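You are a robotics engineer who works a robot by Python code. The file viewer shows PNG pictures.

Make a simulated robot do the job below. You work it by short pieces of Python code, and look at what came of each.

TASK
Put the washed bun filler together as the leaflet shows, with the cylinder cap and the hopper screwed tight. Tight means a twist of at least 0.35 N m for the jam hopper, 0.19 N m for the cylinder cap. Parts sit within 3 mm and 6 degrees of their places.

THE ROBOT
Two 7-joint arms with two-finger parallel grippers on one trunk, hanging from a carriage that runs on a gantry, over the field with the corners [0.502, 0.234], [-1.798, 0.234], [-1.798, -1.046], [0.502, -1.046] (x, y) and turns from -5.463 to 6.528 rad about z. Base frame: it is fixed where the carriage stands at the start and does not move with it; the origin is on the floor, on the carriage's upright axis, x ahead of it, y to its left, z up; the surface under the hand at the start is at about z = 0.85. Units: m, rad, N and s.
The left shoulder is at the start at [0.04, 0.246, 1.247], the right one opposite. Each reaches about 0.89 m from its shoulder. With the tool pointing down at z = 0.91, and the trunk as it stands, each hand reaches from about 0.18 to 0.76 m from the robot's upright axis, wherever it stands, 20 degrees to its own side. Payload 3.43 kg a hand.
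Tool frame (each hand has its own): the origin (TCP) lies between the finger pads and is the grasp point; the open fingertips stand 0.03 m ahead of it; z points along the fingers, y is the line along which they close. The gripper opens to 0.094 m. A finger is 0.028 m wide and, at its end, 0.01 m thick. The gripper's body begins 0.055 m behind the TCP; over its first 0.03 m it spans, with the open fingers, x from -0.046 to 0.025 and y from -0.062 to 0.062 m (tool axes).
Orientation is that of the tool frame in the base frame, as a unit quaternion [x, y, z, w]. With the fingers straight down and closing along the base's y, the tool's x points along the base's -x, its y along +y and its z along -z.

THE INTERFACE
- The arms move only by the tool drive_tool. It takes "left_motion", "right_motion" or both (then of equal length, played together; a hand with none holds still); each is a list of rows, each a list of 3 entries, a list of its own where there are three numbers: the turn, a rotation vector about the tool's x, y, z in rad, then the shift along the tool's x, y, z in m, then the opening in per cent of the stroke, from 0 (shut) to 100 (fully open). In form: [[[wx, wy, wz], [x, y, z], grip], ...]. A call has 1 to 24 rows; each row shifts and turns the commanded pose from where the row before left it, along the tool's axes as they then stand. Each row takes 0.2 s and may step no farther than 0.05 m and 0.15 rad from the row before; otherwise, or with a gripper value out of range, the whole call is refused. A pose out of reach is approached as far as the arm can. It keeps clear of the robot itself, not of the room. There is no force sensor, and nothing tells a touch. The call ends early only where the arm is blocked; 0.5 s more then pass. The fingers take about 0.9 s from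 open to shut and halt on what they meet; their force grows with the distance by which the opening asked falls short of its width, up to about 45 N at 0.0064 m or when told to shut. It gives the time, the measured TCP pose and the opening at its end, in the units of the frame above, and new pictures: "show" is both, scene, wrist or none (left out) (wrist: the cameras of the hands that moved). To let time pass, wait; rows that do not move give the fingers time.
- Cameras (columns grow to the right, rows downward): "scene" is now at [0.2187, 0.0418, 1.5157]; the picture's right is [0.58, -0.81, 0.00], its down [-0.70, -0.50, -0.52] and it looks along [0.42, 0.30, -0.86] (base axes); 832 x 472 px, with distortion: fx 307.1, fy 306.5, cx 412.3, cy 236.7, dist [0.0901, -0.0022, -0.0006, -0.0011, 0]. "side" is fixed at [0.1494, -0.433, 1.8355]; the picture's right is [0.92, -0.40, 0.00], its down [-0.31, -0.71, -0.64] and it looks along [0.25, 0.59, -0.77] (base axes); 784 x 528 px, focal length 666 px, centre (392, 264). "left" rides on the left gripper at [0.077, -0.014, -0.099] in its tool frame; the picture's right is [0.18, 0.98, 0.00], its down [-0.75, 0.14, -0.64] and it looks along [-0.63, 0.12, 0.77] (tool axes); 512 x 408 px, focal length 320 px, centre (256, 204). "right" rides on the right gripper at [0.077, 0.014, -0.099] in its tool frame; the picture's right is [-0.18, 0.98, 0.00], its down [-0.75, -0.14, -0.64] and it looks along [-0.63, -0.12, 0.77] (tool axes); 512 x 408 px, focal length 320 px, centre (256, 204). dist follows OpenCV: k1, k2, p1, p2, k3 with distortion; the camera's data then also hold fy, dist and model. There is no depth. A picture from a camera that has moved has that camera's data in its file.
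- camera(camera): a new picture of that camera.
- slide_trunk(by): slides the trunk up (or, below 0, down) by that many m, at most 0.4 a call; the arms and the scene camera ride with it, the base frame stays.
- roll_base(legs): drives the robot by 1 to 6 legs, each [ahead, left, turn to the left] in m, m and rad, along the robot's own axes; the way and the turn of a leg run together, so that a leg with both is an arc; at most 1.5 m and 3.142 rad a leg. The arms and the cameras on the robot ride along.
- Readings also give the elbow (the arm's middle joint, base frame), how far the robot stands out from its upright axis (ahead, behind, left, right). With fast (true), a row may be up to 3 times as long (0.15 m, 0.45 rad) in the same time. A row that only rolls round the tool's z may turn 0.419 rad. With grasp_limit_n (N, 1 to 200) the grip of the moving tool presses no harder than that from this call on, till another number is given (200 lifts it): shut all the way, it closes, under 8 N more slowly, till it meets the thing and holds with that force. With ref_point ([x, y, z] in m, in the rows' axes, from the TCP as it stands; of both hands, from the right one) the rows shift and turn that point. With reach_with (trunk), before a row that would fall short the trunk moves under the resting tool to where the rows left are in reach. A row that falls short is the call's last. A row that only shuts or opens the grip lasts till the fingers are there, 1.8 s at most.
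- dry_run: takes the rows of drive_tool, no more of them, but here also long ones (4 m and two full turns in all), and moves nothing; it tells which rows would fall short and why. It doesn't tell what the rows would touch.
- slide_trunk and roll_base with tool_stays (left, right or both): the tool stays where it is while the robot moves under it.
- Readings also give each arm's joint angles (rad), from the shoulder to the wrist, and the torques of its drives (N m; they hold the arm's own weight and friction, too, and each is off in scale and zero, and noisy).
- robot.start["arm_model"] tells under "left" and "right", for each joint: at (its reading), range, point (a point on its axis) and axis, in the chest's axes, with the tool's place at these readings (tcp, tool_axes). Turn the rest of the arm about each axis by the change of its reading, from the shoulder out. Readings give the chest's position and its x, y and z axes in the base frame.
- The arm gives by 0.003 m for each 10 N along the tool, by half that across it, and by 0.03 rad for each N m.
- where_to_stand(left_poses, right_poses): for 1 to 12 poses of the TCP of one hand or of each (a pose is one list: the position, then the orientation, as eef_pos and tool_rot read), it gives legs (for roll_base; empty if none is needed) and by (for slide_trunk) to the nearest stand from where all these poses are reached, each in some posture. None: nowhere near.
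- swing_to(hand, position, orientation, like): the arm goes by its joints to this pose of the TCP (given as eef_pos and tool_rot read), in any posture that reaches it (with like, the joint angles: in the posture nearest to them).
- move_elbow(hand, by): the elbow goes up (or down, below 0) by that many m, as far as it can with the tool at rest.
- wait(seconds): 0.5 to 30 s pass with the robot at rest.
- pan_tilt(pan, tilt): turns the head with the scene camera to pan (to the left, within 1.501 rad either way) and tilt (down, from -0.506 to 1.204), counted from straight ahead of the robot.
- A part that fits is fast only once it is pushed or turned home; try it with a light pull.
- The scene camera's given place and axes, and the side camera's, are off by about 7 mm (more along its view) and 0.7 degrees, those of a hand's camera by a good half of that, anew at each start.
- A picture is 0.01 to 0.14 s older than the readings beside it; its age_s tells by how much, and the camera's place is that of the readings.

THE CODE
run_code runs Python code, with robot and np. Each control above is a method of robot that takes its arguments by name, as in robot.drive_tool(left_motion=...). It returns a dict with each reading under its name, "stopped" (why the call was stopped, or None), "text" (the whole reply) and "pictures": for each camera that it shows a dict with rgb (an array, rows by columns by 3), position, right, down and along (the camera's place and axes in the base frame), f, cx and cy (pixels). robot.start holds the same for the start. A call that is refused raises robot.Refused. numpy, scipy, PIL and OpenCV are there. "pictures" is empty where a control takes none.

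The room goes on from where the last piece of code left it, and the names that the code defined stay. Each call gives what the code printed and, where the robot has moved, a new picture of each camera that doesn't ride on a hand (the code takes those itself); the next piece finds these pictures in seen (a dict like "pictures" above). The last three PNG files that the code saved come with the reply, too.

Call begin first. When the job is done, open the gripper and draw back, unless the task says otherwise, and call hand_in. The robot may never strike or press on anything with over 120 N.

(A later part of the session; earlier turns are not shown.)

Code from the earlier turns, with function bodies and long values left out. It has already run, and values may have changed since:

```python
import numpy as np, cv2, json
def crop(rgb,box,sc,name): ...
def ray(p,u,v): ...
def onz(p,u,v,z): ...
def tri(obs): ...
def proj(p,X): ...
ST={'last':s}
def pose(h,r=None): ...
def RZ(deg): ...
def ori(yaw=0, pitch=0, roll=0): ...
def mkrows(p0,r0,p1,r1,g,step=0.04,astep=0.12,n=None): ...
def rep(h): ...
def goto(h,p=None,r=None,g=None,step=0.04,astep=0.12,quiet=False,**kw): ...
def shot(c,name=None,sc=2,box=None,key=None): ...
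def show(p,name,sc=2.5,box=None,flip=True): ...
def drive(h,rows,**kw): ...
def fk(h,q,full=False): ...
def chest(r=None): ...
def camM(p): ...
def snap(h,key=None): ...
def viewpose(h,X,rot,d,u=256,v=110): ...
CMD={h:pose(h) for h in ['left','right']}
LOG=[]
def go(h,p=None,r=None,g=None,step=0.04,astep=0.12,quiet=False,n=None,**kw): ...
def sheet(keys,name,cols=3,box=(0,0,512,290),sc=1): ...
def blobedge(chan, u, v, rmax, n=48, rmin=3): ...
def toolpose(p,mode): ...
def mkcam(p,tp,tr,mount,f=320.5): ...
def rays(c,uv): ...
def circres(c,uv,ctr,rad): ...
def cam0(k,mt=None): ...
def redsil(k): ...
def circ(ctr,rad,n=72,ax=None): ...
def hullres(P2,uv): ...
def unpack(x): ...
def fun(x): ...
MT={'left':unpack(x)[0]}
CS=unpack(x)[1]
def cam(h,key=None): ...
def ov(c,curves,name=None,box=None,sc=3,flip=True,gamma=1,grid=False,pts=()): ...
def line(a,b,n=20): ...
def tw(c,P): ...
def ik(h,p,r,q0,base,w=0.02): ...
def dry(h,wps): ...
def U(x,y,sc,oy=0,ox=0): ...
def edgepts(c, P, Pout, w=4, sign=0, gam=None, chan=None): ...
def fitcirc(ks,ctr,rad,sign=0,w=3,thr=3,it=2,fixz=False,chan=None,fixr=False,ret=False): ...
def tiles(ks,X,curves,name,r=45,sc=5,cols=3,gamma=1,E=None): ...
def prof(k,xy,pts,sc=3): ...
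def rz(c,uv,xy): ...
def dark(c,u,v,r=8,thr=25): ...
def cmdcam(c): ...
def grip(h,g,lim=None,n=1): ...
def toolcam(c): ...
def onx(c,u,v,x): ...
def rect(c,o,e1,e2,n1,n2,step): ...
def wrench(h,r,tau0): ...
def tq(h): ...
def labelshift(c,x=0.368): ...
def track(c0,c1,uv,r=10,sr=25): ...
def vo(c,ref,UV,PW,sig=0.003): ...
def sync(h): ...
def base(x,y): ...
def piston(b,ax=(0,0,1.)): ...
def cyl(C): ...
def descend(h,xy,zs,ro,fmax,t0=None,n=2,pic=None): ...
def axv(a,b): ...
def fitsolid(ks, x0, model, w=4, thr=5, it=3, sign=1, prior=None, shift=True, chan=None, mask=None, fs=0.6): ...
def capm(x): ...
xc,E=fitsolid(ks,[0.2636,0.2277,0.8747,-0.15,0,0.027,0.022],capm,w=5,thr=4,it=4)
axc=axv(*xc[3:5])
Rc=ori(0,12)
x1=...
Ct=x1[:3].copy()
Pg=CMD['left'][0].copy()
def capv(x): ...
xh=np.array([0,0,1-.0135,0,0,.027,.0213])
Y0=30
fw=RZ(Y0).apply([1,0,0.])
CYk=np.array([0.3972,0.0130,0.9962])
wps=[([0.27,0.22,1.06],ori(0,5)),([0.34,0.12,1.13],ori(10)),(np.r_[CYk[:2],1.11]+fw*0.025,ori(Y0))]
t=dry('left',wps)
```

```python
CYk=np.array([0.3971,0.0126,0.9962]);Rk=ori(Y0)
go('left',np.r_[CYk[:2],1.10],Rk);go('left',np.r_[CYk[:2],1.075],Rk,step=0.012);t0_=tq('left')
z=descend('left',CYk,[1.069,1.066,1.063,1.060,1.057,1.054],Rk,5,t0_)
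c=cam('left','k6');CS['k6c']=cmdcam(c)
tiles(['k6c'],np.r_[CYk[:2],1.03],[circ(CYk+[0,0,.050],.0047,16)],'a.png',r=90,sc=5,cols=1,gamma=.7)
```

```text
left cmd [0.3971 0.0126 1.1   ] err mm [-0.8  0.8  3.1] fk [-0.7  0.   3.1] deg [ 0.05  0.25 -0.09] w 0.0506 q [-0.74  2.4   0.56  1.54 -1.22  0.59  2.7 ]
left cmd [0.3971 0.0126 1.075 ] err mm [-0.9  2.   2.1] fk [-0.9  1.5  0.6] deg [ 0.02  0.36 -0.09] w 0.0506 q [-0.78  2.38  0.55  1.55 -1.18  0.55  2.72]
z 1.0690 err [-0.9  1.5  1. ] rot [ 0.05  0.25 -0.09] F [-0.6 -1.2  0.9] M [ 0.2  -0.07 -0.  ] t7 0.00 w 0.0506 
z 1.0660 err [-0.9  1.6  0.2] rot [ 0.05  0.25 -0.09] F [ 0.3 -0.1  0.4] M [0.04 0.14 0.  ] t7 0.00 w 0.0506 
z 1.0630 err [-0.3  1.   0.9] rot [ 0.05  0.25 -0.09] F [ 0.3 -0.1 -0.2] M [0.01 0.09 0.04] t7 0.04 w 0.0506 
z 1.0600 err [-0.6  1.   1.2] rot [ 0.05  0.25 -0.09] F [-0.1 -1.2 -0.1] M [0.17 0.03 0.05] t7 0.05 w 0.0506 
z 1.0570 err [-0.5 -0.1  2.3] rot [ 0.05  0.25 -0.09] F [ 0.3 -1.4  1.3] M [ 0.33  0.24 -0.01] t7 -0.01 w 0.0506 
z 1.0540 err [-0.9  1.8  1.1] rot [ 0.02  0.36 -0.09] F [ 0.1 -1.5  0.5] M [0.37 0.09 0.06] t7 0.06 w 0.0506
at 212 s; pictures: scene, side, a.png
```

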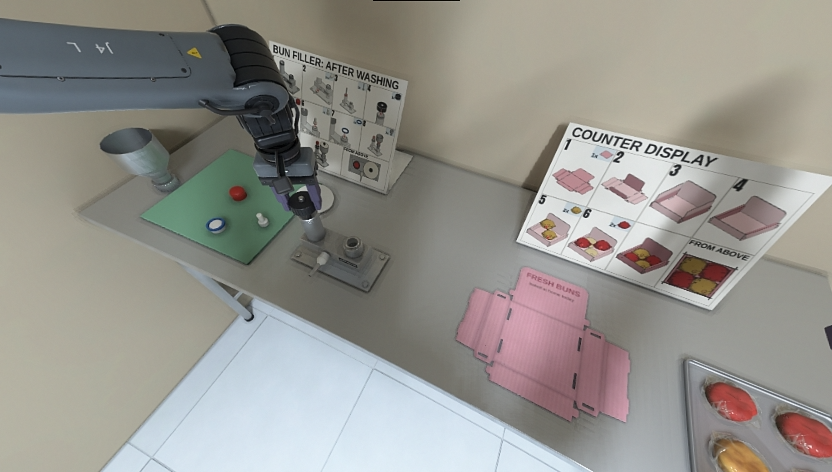

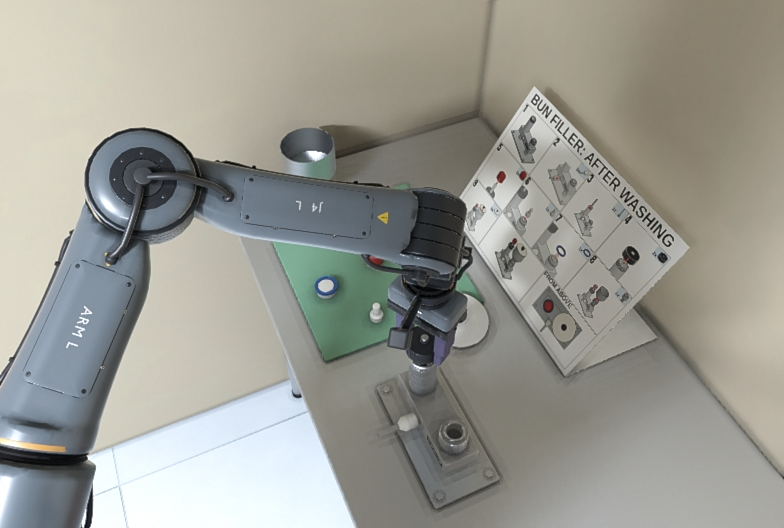

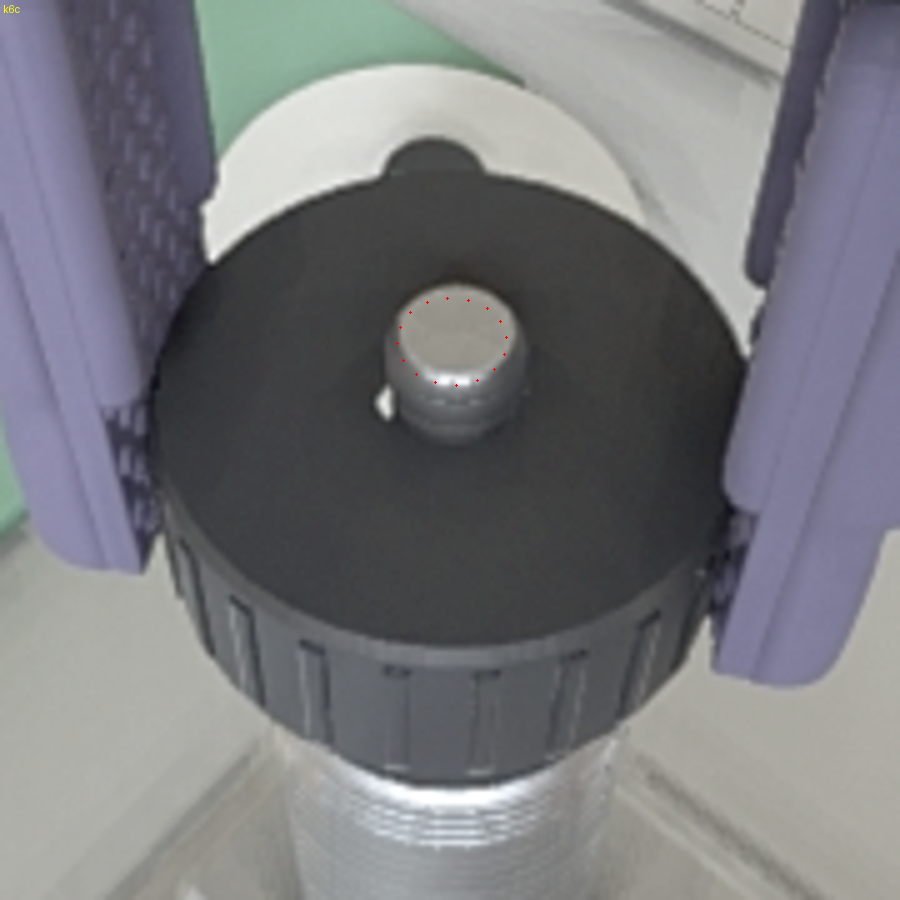

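```python
CYk=np.array([0.3974,0.0123,0.9962])
z=descend('left',CYk,[1.045,1.037,1.033,1.030,1.027,1.025,1.023,1.021,1.019,1.017,1.015,1.013],Rk,5,t0_)
c=cam('left','k7');CS['k7c']=cmdcam(c)
tiles(['k7c'],np.r_[CYk[:2],1.0],[circ(CYk+[0,0,.051],.0047,16)],'a.png',r=100,sc=4.5,cols=1,gamma=.7)
```

```text
z 1.0450 err [-0.2  1.3  0.5] rot [ 0.05  0.25 -0.09] F [-0.1 -0.4  1.2] M [ 0.09  0.01 -0.02] t7 -0.02 w 0.0506 
z 1.0370 err [-0.2  0.9  0.3] rot [-0.01  0.47  0.02] F [-0.7 -0.9  0.5] M [ 0.18 -0.21  0.08] t7 0.08 w 0.0506 
z 1.0330 err [-1.4  2.2 -0.5] rot [0.05 0.25 0.02] F [-1.  -1.5  0.7] M [ 0.21 -0.15  0.02] t7 0.02 w 0.0506 
z 1.0300 err [-1.3  1.1  1.3] rot [-0.06  0.22  0.02] F [0.  0.1 0.8] M [-0.07  0.25 -0.1 ] t7 -0.10 w 0.0506 
z 1.0270 err [-0.9  2.1  0.6] rot [0.05 0.25 0.02] F [-0.1  0.2  1.2] M [-0.04  0.3  -0.06] t7 -0.06 w 0.0506 
z 1.0250 err [-0.2  1.6  0.1] rot [-0.06  0.22 -0.09] F [-3.   1.   3.2] M [0.43 0.34 0.02] t7 0.02 w 0.0507 
z 1.0230 err [-0.2  1.6  2.1] rot [-0.03  0.11  0.02] F [-2.7  1.5 -2.1] M [-0.01  0.04 -0.05] t7 -0.05 w 0.0506 
z 1.0210 err [-0.3  1.3  3.7] rot [-0.03  0.11  0.02] F [ 0.   2.2 -6.8] M [-0.43  0.06 -0.07] t7 -0.08 w 0.0506
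at 218 s; pictures: scene, side, a.png
```

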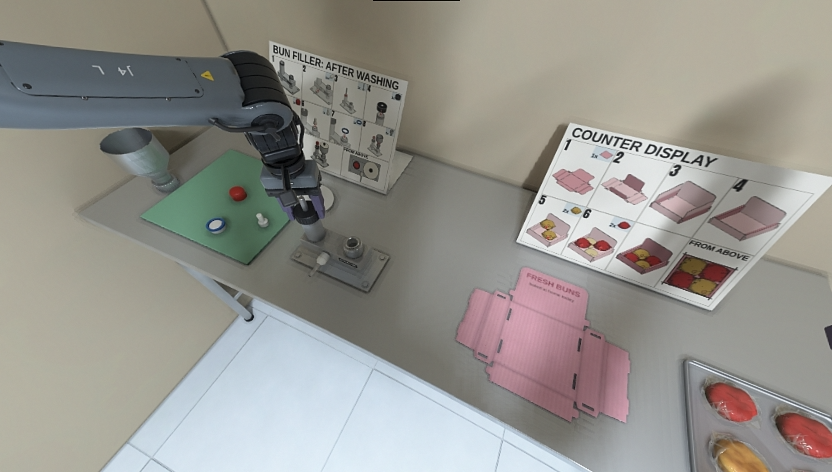

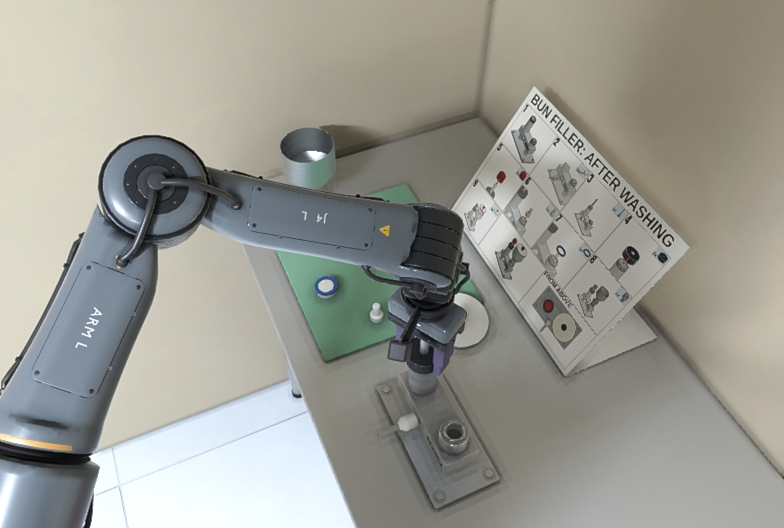

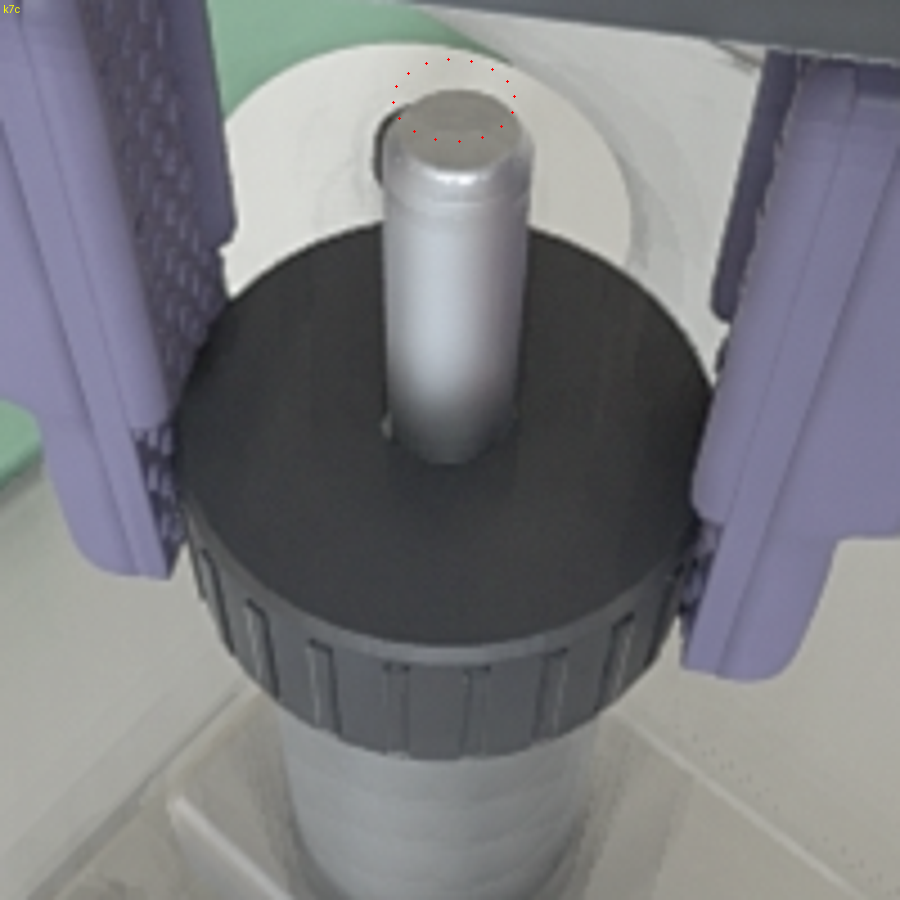

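```python
def rodz(c):
    # height of the rod top in the tool frame, from its far edge
    ct=mkcam(c,np.zeros(3),ori(),MT['left']);return ct
def screw(h,xy,y0,y1,dy,z0,pitch,tmax,t0,off=(0,0,0),every=1,pics=None):
    out=[]
    for i,y in enumerate(np.arange(y0-dy,y1-1e-6,-dy)):
        z=z0-pitch*(y0-y)/360;ro=ori(y);P=np.r_[xy[:2],z]-ro.apply(off)
        go(h,P,ro,n=max(2,int(np.ceil(dy/7.))),quiet=True);w,dt=wrench(h,ST['last'],t0);l=LOG[-1]
        Mz=w[5]+np.cross(-ro.apply(off),w[:3])[2]
        print('yaw %.0f z %.4f'%(y,z),'act %.4f'%((l[3][2]+l[5][2])/2),'err',np.round(((l[3]+l[5])/2-l[1])[:2]*1e3,1),'lag %.2f'%np.degrees((l[4]*l[2].inv()).as_rotvec()[2]),'F',np.round(w[:3],1),'t7 %.2f'%dt[6],'Mz %.2f'%Mz,'w',ST['last'][h+'_gripper_width'])
        if -dt[6]>tmax:break
    return y,z
grip('left',0,16,1)
tk=t0_.copy();tk[6]=-0.04
yk,zk=screw('left',CYk,Y0,-120,10,1.0215,0.003,0.25,tk)
c=cam('left','k8');CS['k8c']=cmdcam(c)
tiles(['k7c','k8c'],np.r_[CYk[:2],1.0],[circ(CYk+[0,0,.051],.0047,16)],'a.png',r=100,sc=3.5,cols=2,gamma=.7)
```

```text
grip left 0.0508 tq [16.55, 6.58, 5.23, -3.97, -0.12, -0.21, -0.08]
yaw 20 z 1.0214 act 1.0249 err [0.  1.3] lag -0.08 F [ 1.2  0.5 -5.8] t7 -0.10 Mz -0.10 w 0.0507
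yaw 10 z 1.0213 act 1.0245 err [-0.5  1.7] lag -0.02 F [-0.9  0.9 -4. ] t7 -0.06 Mz -0.06 w 0.0507
yaw 0 z 1.0212 act 1.0244 err [-0.3  1.6] lag 0.11 F [-1.2 -0.7 -3.6] t7 -0.07 Mz -0.07 w 0.0507
yaw -10 z 1.0212 act 1.0251 err [-0.2  1.3] lag 0.02 F [-0.9 -0.5 -4.4] t7 -0.08 Mz -0.08 w 0.0507
yaw -20 z 1.0211 act 1.0247 err [-0.3  1.9] lag -0.15 F [ 0.5  2.2 -4.7] t7 -0.07 Mz -0.07 w 0.0507
yaw -30 z 1.0210 act 1.0245 err [-0.5  1.5] lag -0.13 F [-0.5 -0.1 -6.5] t7 -0.06 Mz -0.06 w 0.0507
yaw -40 z 1.0209 act 1.0247 err [-0.3  1.6] lag 0.12 F [ 0.5  2.1 -6.3] t7 -0.09 Mz -0.09 w 0.0507
yaw -50 z 1.0208 act 1.0242 err [-0.8  2.2] lag -0.05 F [-0.   1.1 -6.2] t7 -0.06 Mz -0.06 w 0.0507
yaw -60 z 1.0208 act 1.0239 err [-1.   2.1] lag -0.16 F [ 0.1  2.1 -3.9] t7 -0.08 Mz -0.08 w 0.0507
yaw -70 z 1.0207 act 1.0239 err [-1.   1.7] lag -0.05 F [ 1.7  3.  -4.2] t7 -0.11 Mz -0.11 w 0.0507
yaw -80 z 1.0206 act 1.0238 err [-0.8  1.9] lag -0.18 F [ 1.9  3.3 -4.4] t7 -0.10 Mz -0.10 w 0.0507
yaw -90 z 1.0205 act 1.0239 err [-1.2  2.1] lag 0.16 F [ 1.7  3.5 -4.2] t7 -0.03 Mz -0.03 w 0.0507
yaw -100 z 1.0204 act 1.0237 err [-1.1  2.2] lag 0.18 F [ 1.5  0.6 -5.9] t7 -0.08 Mz -0.08 w 0.0507
yaw -110 z 1.0203 act 1.0236 err [-0.8  1.9] lag -0.20 F [ 1.3  3.5 -2.1] t7 -0.08 Mz -0.08 w 0.0507
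yaw -120 z 1.0203 act 1.0235 err [-1.2  1.8] lag -0.41 F [ 0.8  2.4 -3.5] t7 -0.03 Mz -0.03 w 0.0507
at 229 s; pictures: scene, side, a.png
```

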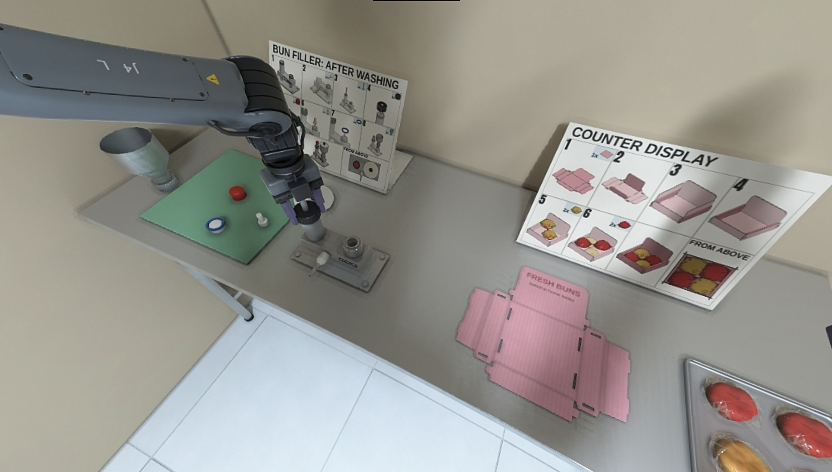

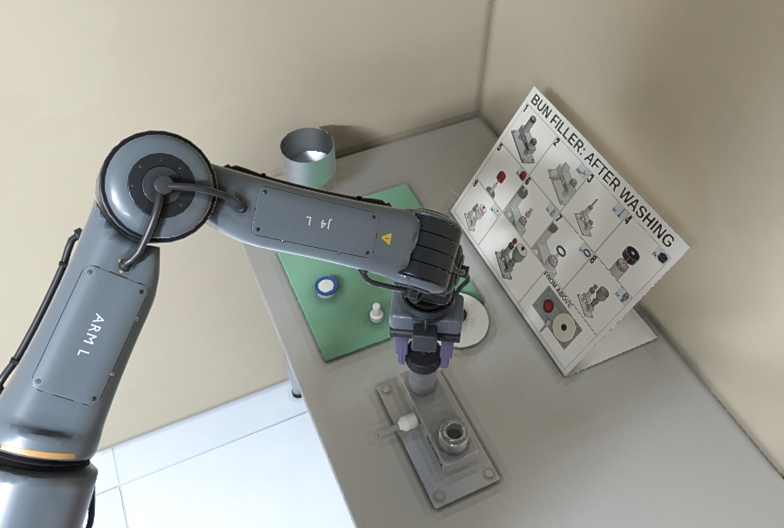

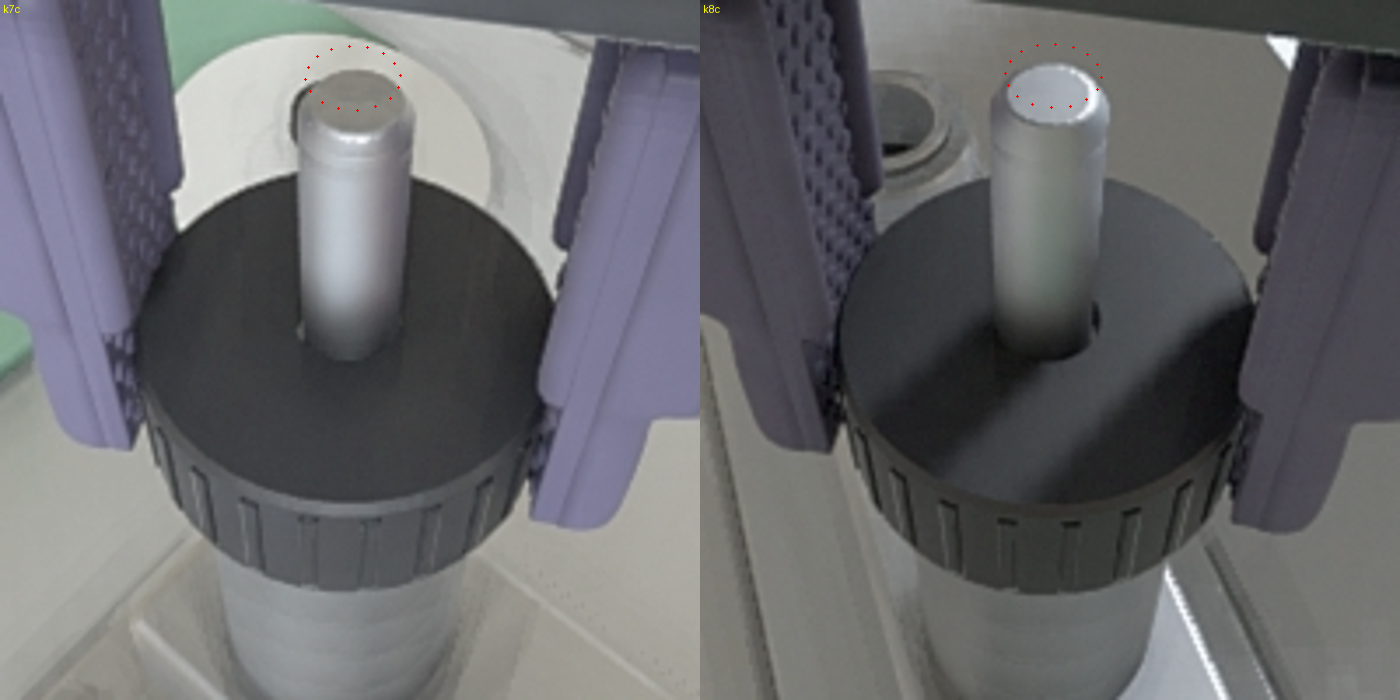

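```python
yk,zk=screw('left',CYk,yk,-290,10,zk,0.003,0.25,tk)
print(ST['last']['left_joint angles'])
c=cam('left','k9');CS['k9c']=cmdcam(c)
tiles(['k8c','k9c'],np.r_[CYk[:2],1.0],[circ(CYk+[0,0,.051],.0047,16)],'a.png',r=100,sc=3.5,cols=2,gamma=.7)
```

```text
yaw -130 z 1.0202 act 1.0237 err [-0.9  1.8] lag -0.20 F [ 0.6  3.3 -4.6] t7 -0.13 Mz -0.13 w 0.0507
yaw -140 z 1.0201 act 1.0236 err [-1.1  2.4] lag -0.01 F [ 1.3  4.8 -3. ] t7 -0.07 Mz -0.07 w 0.0507
yaw -150 z 1.0200 act 1.0239 err [-0.9  2.4] lag -0.34 F [ 0.7  3.2 -2.7] t7 -0.02 Mz -0.02 w 0.0507
yaw -160 z 1.0199 act 1.0235 err [-0.9  2.6] lag -0.19 F [ 0.5  3.9 -2.5] t7 -0.07 Mz -0.07 w 0.0507
yaw -170 z 1.0198 act 1.0229 err [-0.6  2.6] lag -0.36 F [ 1.4  2.1 -3.1] t7 -0.06 Mz -0.06 w 0.0507
yaw -180 z 1.0198 act 1.0234 err [-1.4  2.5] lag -0.11 F [-0.7  0.3 -2.4] t7 -0.09 Mz -0.09 w 0.0507
yaw -190 z 1.0197 act 1.0235 err [-0.8  2.1] lag -0.10 F [ 1.3  3.2 -3.4] t7 0.01 Mz 0.01 w 0.0507
yaw -200 z 1.0196 act 1.0230 err [-1.  2.] lag -0.28 F [-0.1  0.5 -0.1] t7 0.01 Mz 0.01 w 0.0507
yaw -210 z 1.0195 act 1.0227 err [-0.6  2.6] lag -0.38 F [0.5 1.6 0.2] t7 -0.10 Mz -0.10 w 0.0507
yaw -220 z 1.0194 act 1.0226 err [-0.7  1.7] lag -0.35 F [ 0.7  1.2 -3.2] t7 -0.09 Mz -0.09 w 0.0507
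yaw -230 z 1.0193 act 1.0225 err [-0.9  1.6] lag -0.16 F [ 1.2  0.3 -2.5] t7 -0.07 Mz -0.07 w 0.0507
yaw -240 z 1.0193 act 1.0224 err [-0.9  1.4] lag -0.16 F [-0.7  1.3  0.7] t7 -0.06 Mz -0.06 w 0.0507
yaw -250 z 1.0192 act 1.0226 err [-0.2  2.5] lag -0.37 F [-3.  -0.7  0.6] t7 -0.11 Mz -0.11 w 0.0507
yaw -260 z 1.0191 act 1.0223 err [-0.5  2.8] lag 0.07 F [-2.2 -0.7  0.4] t7 -0.07 Mz -0.07 w 0.0507
yaw -270 z 1.0190 act 1.0224 err [-0.4  2.9] lag -0.32 F [-2.1  1.6 -0.5] t7 -0.02 Mz -0.02 w 0.0507
yaw -280 z 1.0189 act 1.0224 err [-0.1  1.8] lag 0.02 F [ 1.3  2.3 -0.4] t7 -0.05 Mz -0.05 w 0.0507
yaw -290 z 1.0188 act 1.0224 err [-0.1  1.5] lag -0.04 F [-1.1  0.5  0.8] t7 -0.04 Mz -0.04 w 0.0507
[-0.78, 2.489, 0.311, 1.618, -0.841, 0.565, -2.698]
at 242 s; pictures: scene, side, a.png
```

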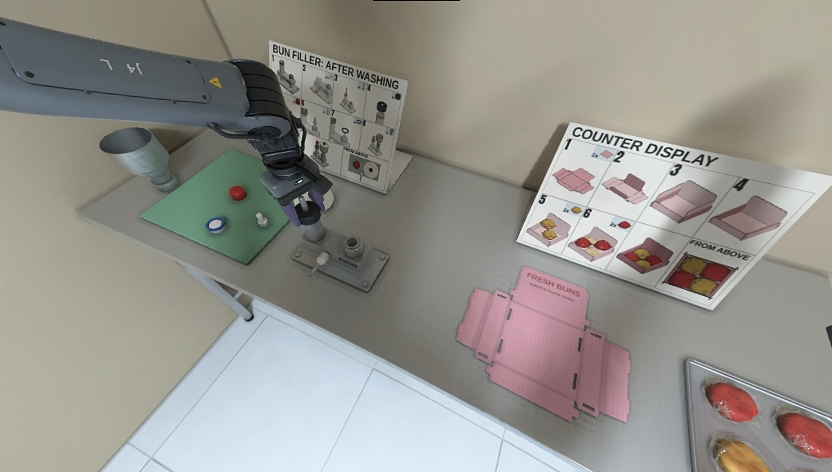

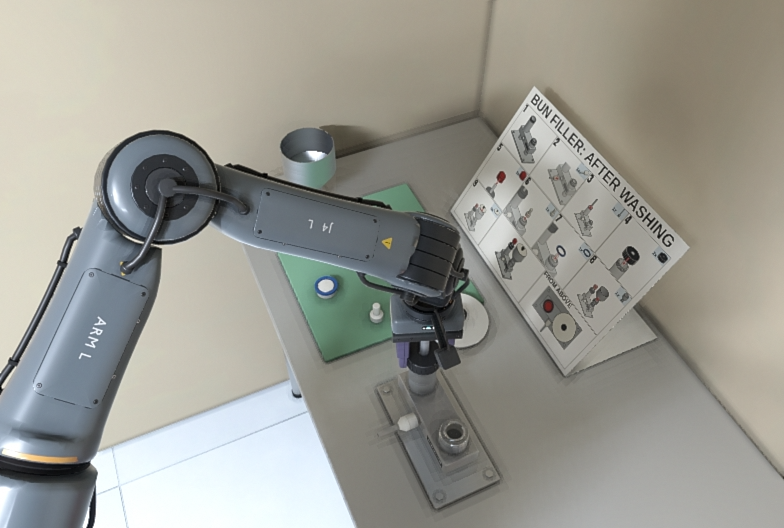

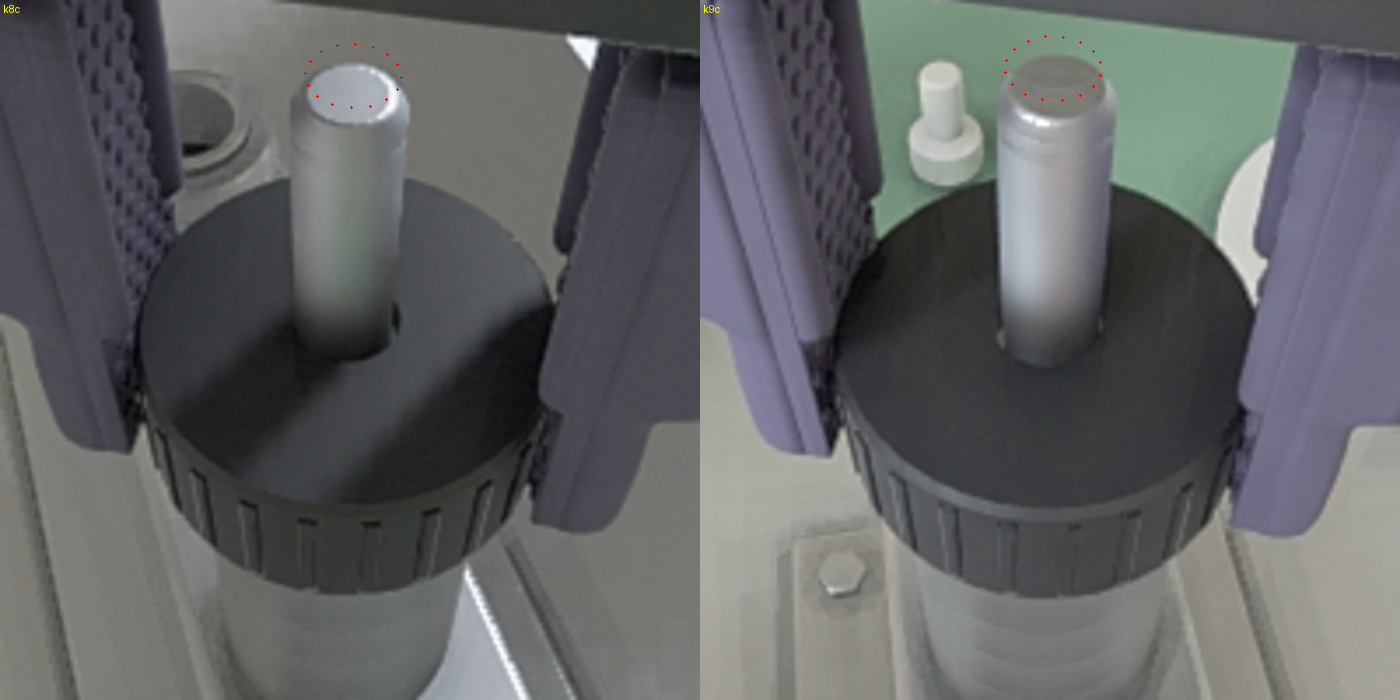

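```python
go('left',np.r_[CYk[:2],1.0212],ori(-290),n=2)
grip('left',75,n=2)
for y in (-190,-90,10):go('left',np.r_[CYk[:2]+[0,0.0003],1.0212],ori(y),astep=0.14,quiet=(y!=10))
CYk=CYk+[0,0.0003,0]
tk=tq('left');print(tk);tk[6]=-0.04
grip('left',0,6);grip('left',0,16,2)
cam('left','k10')
yk,zk=screw('left',CYk,10,-200,8,1.0205,0.003,0.22,tk)
c=cam('left','k11')
for k in['k10','k11']:CS[k+'c']=cmdcam(CS[k])
tiles(['k10c','k11c'],np.r_[CYk[:2],1.0],[circ(CYk+[0,0,.051],.0047,16)],'a.png',r=100,sc=3.5,cols=2,gamma=.7)
```

```text
left cmd [0.3974 0.0123 1.0212] err mm [-0.7  1.5  1.5] fk [0.5 2.6 0.9] deg [ 0.25  0.04 -0.04] w 0.0507 q [-0.78  2.49  0.31  1.61 -0.84  0.57 -2.7 ]
grip left 0.0706 tq [19.08, 8.73, 5.49, -5.88, 0.04, 0.0, -0.09]
left cmd [0.3974 0.0126 1.0212] err mm [-1.8  1.8  4.2] fk [-1.2  1.6  2.6] deg [-0.14  0.33 -0.24] w 0.0706 q [-0.94  2.31  0.68  1.55 -1.18  0.42  2.36]
[19.61  7.26  7.26 -4.06  0.01 -0.09 -0.06]
grip left 0.0511 tq [18.58, 7.81, 6.07, -4.76, -0.69, -0.33, -0.08]
grip left 0.0509 tq [19.12, 6.72, 6.19, -4.95, -0.66, -0.26, -0.05]
yaw 2 z 1.0204 act 1.0243 err [-0.9  1.2] lag -0.05 F [ 0.2  2.3 -2.7] t7 -0.11 Mz -0.11 w 0.0509
yaw -6 z 1.0204 act 1.0240 err [-1.1  1.5] lag -0.30 F [ 1.3  2.1 -4.3] t7 -0.04 Mz -0.04 w 0.0509
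yaw -14 z 1.0203 act 1.0241 err [-0.9  1.1] lag 0.11 F [ 0.3  1.  -3.6] t7 0.01 Mz 0.01 w 0.0509
yaw -22 z 1.0202 act 1.0241 err [-0.7  1.4] lag -0.01 F [ 2.   1.8 -4. ] t7 -0.05 Mz -0.05 w 0.0509
yaw -30 z 1.0202 act 1.0238 err [-0.9  1.2] lag -0.27 F [ 2.3  1.8 -2.9] t7 -0.05 Mz -0.05 w 0.0509
yaw -38 z 1.0201 act 1.0242 err [-0.6  1.4] lag -0.07 F [1.  1.9 0.9] t7 -0.07 Mz -0.07 w 0.0509
yaw -46 z 1.0200 act 1.0241 err [-0.5  1.3] lag -0.26 F [ 2.4  1.9 -0.7] t7 -0.07 Mz -0.07 w 0.0509
yaw -54 z 1.0200 act 1.0239 err [-0.6  1.3] lag -0.16 F [1.5 2.9 0.6] t7 -0.03 Mz -0.03 w 0.0509
yaw -62 z 1.0199 act 1.0237 err [-0.5  1.8] lag 0.15 F [1.5 4.5 0.5] t7 0.01 Mz 0.01 w 0.0509
yaw -70 z 1.0198 act 1.0236 err [-0.6  1.3] lag -0.21 F [ 2.2  3.  -0.4] t7 -0.06 Mz -0.05 w 0.0509
yaw -78 z 1.0198 act 1.0239 err [-0.2  1.5] lag -0.23 F [0.7 2.  0.4] t7 -0.04 Mz -0.04 w 0.0509
yaw -86 z 1.0197 act 1.0232 err [-0.7  1.3] lag -0.19 F [2.5 1.5 0.2] t7 -0.12 Mz -0.12 w 0.0509
yaw -94 z 1.0196 act 1.0237 err [-0.1  1.5] lag -0.13 F [ 1.8  2.1 -1.3] t7 -0.02 Mz -0.02 w 0.0509
yaw -102 z 1.0196 act 1.0237 err [-0.2  1.3] lag -0.18 F [ 3.3  3.3 -1. ] t7 -0.07 Mz -0.06 w 0.0509
yaw -110 z 1.0195 act 1.0233 err [-0.5  1.5] lag -0.36 F [-0.7  2.8  0.8] t7 -0.03 Mz -0.03 w 0.0509
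yaw -118 z 1.0194 act 1.0229 err [-0.6  1.4] lag 0.01 F [-0.4  2.3  0.9] t7 -0.07 Mz -0.06 w 0.0509
yaw -126 z 1.0194 act 1.0233 err [-0.3  1.1] lag -0.25 F [-1.1  0.5  0.8] t7 0.00 Mz -0.00 w 0.0509
yaw -134 z 1.0193 act 1.0233 err [-0.4  1.3] lag -0.31 F [-0.1  2.6 -0.2] t7 -0.12 Mz -0.12 w 0.0509
yaw -142 z 1.0192 act 1.0226 err [-1.   1.3] lag -0.08 F [-1.1 -0.   2. ] t7 -0.04 Mz -0.04 w 0.0509
yaw -150 z 1.0192 act 1.0236 err [-0.6  2.2] lag -0.09 F [0.2 2.2 0.8] t7 -0.09 Mz -0.09 w 0.0509
yaw -158 z 1.0191 act 1.0232 err [-0.7  1.8] lag -0.21 F [-1.9  3.3  2.5] t7 -0.07 Mz -0.07 w 0.0509
yaw -166 z 1.0190 act 1.0231 err [-0.8  2.2] lag -0.22 F [-2.3  1.7  2.3] t7 -0.13 Mz -0.13 w 0.0509
yaw -174 z 1.0190 act 1.0233 err [0.2 2. ] lag -0.27 F [ 0.3  3.8 -0.9] t7 -0.11 Mz -0.11 w 0.0509
yaw -182 z 1.0189 act 1.0229 err [-0.  2.] lag -0.41 F [1.1 4.4 1.6] t7 -0.07 Mz -0.07 w 0.0509
yaw -190 z 1.0188 act 1.0225 err [-0.1  2.2] lag -0.21 F [0.1 3.4 2.3] t7 0.02 Mz 0.02 w 0.0509
yaw -198 z 1.0188 act 1.0222 err [-0.5  2.2] lag -0.06 F [0.6 3.5 2.5] t7 -0.11 Mz -0.11 w 0.0509
at 275 s; pictures: scene, side, a.png
```

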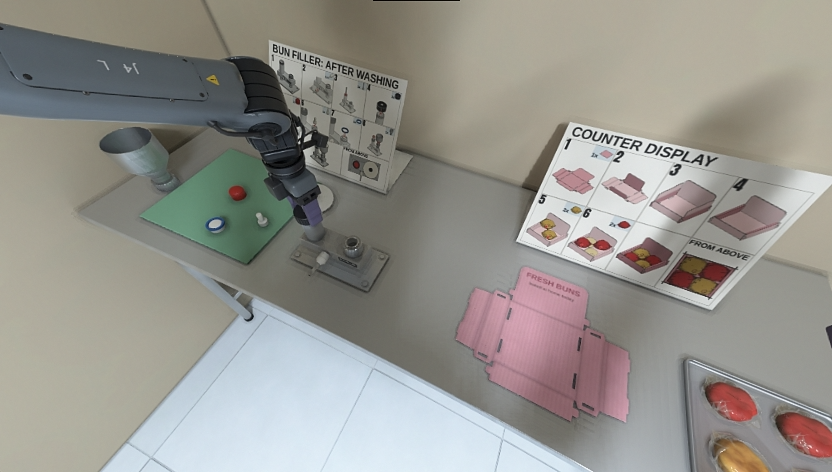

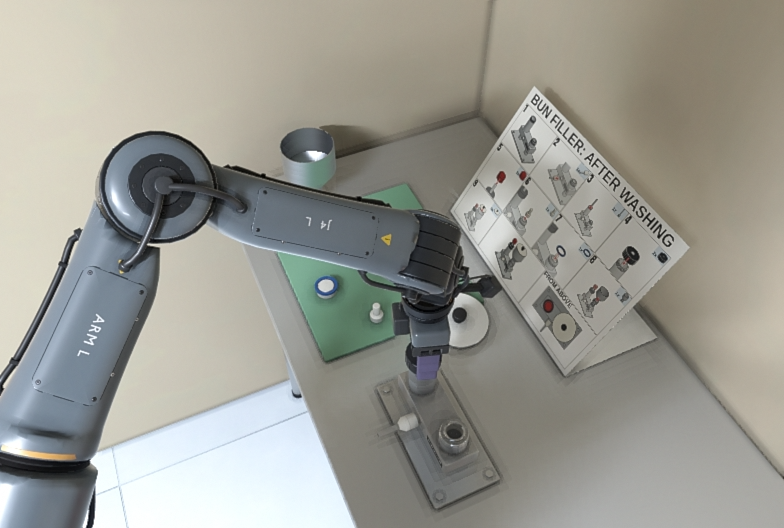

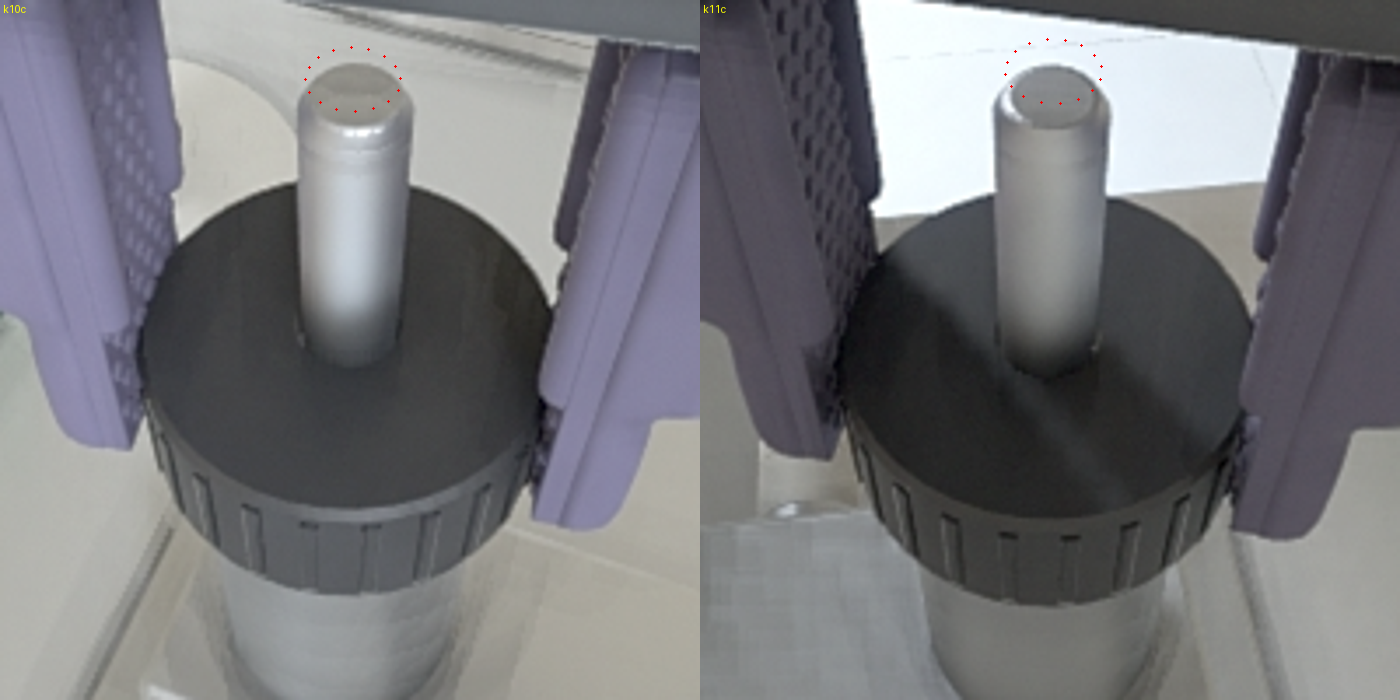

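```python
yk,zk=screw('left',CYk,yk,-294,8,zk,0.003,0.22,tk)
print(ST['last']['left_joint angles'])
c=cam('left','k12');CS['k12c']=cmdcam(c)
tiles(['k11c','k12c'],np.r_[CYk[:2],1.0],[],'a.png',r=100,sc=3.5,cols=2,gamma=.7)
```

```text
yaw -206 z 1.0187 act 1.0230 err [0.1 1.9] lag -0.13 F [0.7 4.4 2.4] t7 -0.11 Mz -0.11 w 0.0509
yaw -214 z 1.0186 act 1.0223 err [-0.5  2.9] lag -0.08 F [ 2.3  5.1 -0.4] t7 -0.09 Mz -0.09 w 0.0509
yaw -222 z 1.0186 act 1.0234 err [-0.2  2.1] lag -0.09 F [1.  4.8 3. ] t7 -0.06 Mz -0.06 w 0.0509
yaw -230 z 1.0185 act 1.0231 err [-0.2  2.3] lag -0.16 F [1.1 4.1 2.4] t7 -0.07 Mz -0.07 w 0.0509
yaw -238 z 1.0184 act 1.0229 err [-0.3  2.4] lag -0.15 F [0.5 4.6 2.8] t7 -0.06 Mz -0.06 w 0.0509
yaw -246 z 1.0184 act 1.0228 err [-0.3  2.1] lag -0.17 F [2.6 5.4 4.1] t7 -0.04 Mz -0.04 w 0.0509
yaw -254 z 1.0183 act 1.0226 err [-0.4  2.4] lag -0.47 F [-0.8  3.8  4.2] t7 -0.03 Mz -0.03 w 0.0509
yaw -262 z 1.0182 act 1.0228 err [-0.4  2.2] lag -0.46 F [-0.9  4.5  4.7] t7 -0.04 Mz -0.04 w 0.0509
yaw -270 z 1.0182 act 1.0225 err [-0.4  1.5] lag -0.49 F [0.5 4.6 4.7] t7 -0.10 Mz -0.10 w 0.0509
yaw -278 z 1.0181 act 1.0224 err [-0.7  1.5] lag -0.03 F [-0.3  4.1  3.7] t7 -0.07 Mz -0.07 w 0.0509
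yaw -286 z 1.0180 act 1.0222 err [-0.7  1.4] lag -0.10 F [1.1 4.1 5.2] t7 -0.10 Mz -0.10 w 0.0509
yaw -294 z 1.0180 act 1.0224 err [-0.4  1.7] lag -0.34 F [1.  5.5 5.8] t7 -0.06 Mz -0.06 w 0.0509
[-0.78, 2.498, 0.298, 1.611, -0.829, 0.579, -2.772]
at 284 s; pictures: scene, side, a.png
```

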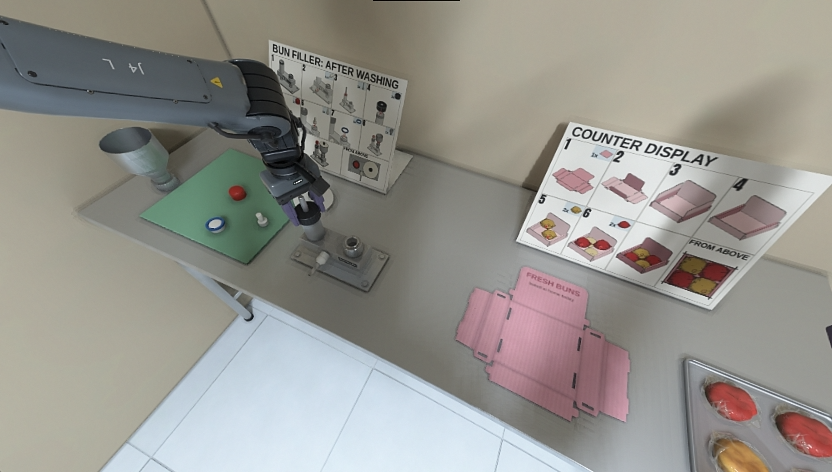

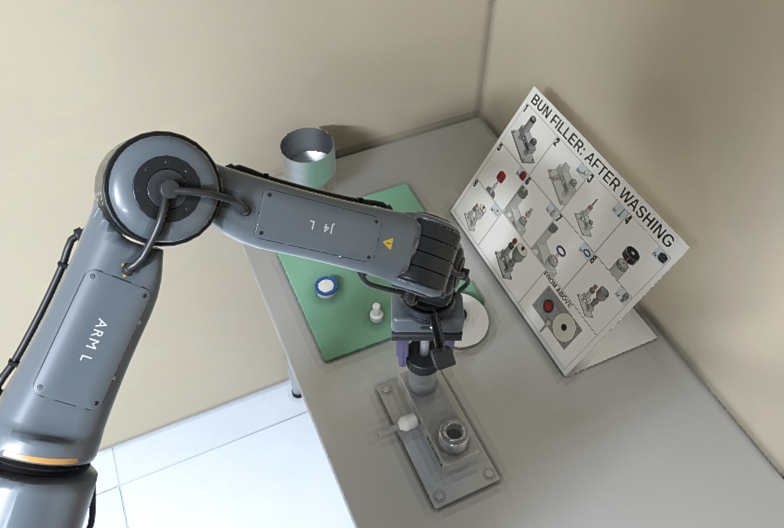

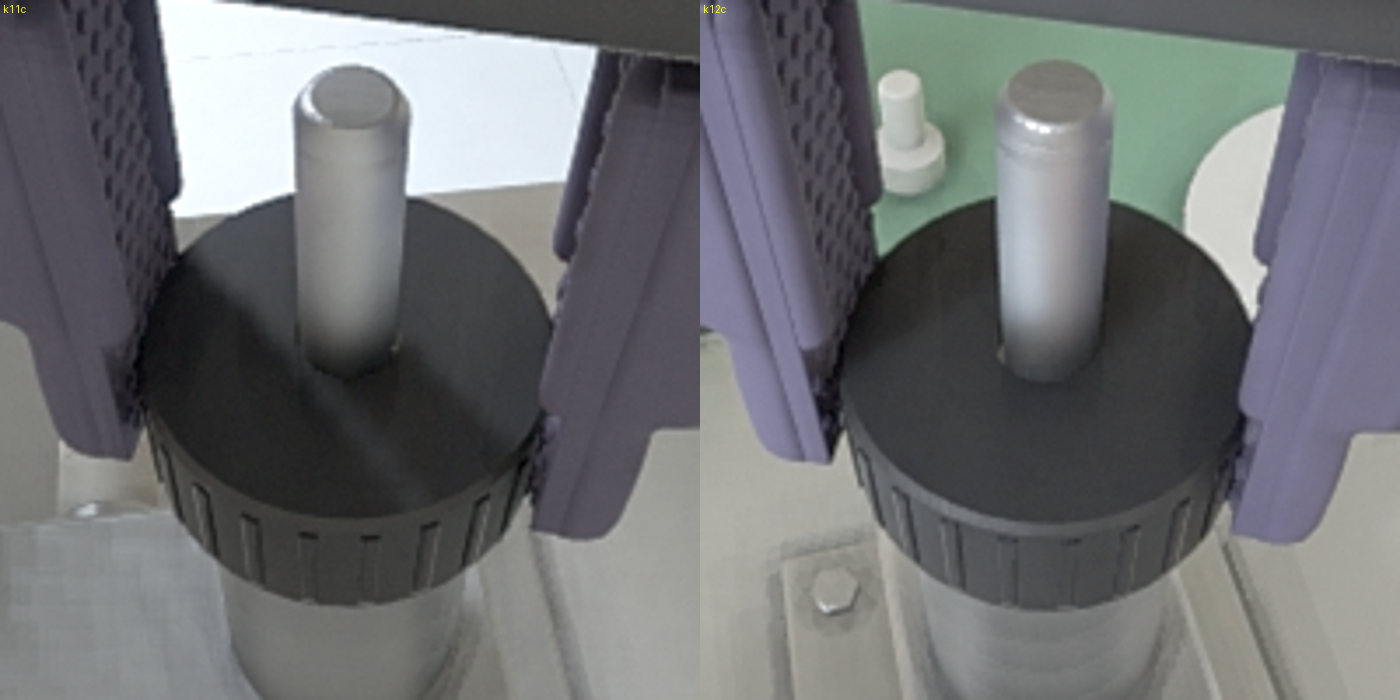

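```python
grip('left',75,n=2)
for y in (-190,-90,10):go('left',np.r_[CYk[:2],1.015],ori(y),astep=0.14,quiet=(y!=10))
tk=tq('left');print(tk);tk[6]=-0.04
grip('left',0,6);grip('left',0,16,2)
cam('left','k13')
yk,zk=screw('left',CYk,10,-290,8,1.0145,0.003,0.22,tk)
c=cam('left','k14')
for k in['k13','k14']:CS[k+'c']=cmdcam(CS[k])
tiles(['k13c','k14c'],np.r_[CYk[:2],1.0],[],'a.png',r=100,sc=3.5,cols=2,gamma=.7)
```

```text
grip left 0.0712 tq [18.82, 8.04, 5.57, -5.68, 0.03, -0.04, -0.08]
left cmd [0.3974 0.0126 1.015 ] err mm [-0.2  2.3  5.2] fk [-1.1  2.8  6.2] deg [-0.13  0.22 -0.13] w 0.0712 q [-0.95  2.31  0.68  1.54 -1.18  0.42  2.36]
[18.91  7.39  7.4  -4.37 -0.02 -0.05  0.02]
grip left 0.0515 tq [19.34, 7.64, 6.8, -4.38, -0.15, -0.14, 0.05]
grip left 0.0515 tq [19.58, 6.97, 6.05, -4.38, -0.3, -0.23, -0.18]
yaw 2 z 1.0144 act 1.0204 err [-0.3  2.3] lag -0.17 F [-0.  -0.4  0.6] t7 -0.04 Mz -0.04 w 0.0516
yaw -6 z 1.0144 act 1.0205 err [-0.3  2. ] lag -0.07 F [-0.3 -0.8 -0.4] t7 -0.10 Mz -0.10 w 0.0516
yaw -14 z 1.0143 act 1.0201 err [-0.6  1.8] lag -0.25 F [-1.5  1.9  0. ] t7 -0.15 Mz -0.15 w 0.0516
yaw -22 z 1.0142 act 1.0200 err [-0.3  2.1] lag -0.37 F [-2.1  0.   5.7] t7 -0.11 Mz -0.11 w 0.0516
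yaw -30 z 1.0142 act 1.0202 err [-0.2  2.1] lag -0.27 F [-1.6 -1.6  5.6] t7 -0.11 Mz -0.11 w 0.0516
yaw -38 z 1.0141 act 1.0198 err [-0.4  2.1] lag -0.17 F [-0.9 -0.4  2.6] t7 -0.07 Mz -0.07 w 0.0516
yaw -46 z 1.0140 act 1.0198 err [-0.1  2.1] lag -0.16 F [0.1 0.2 2.9] t7 -0.03 Mz -0.03 w 0.0516
yaw -54 z 1.0140 act 1.0200 err [0.  1.7] lag -0.16 F [-0.2  0.6  5.1] t7 0.01 Mz 0.01 w 0.0516
yaw -62 z 1.0139 act 1.0192 err [0.7 1.8] lag -0.16 F [3.3 2.3 4.3] t7 -0.11 Mz -0.11 w 0.0516
yaw -70 z 1.0138 act 1.0196 err [0.8 1.9] lag 0.11 F [0.2 1.  4.6] t7 -0.24 Mz -0.24 w 0.0516
at 304 s; pictures: scene, side, a.png
```

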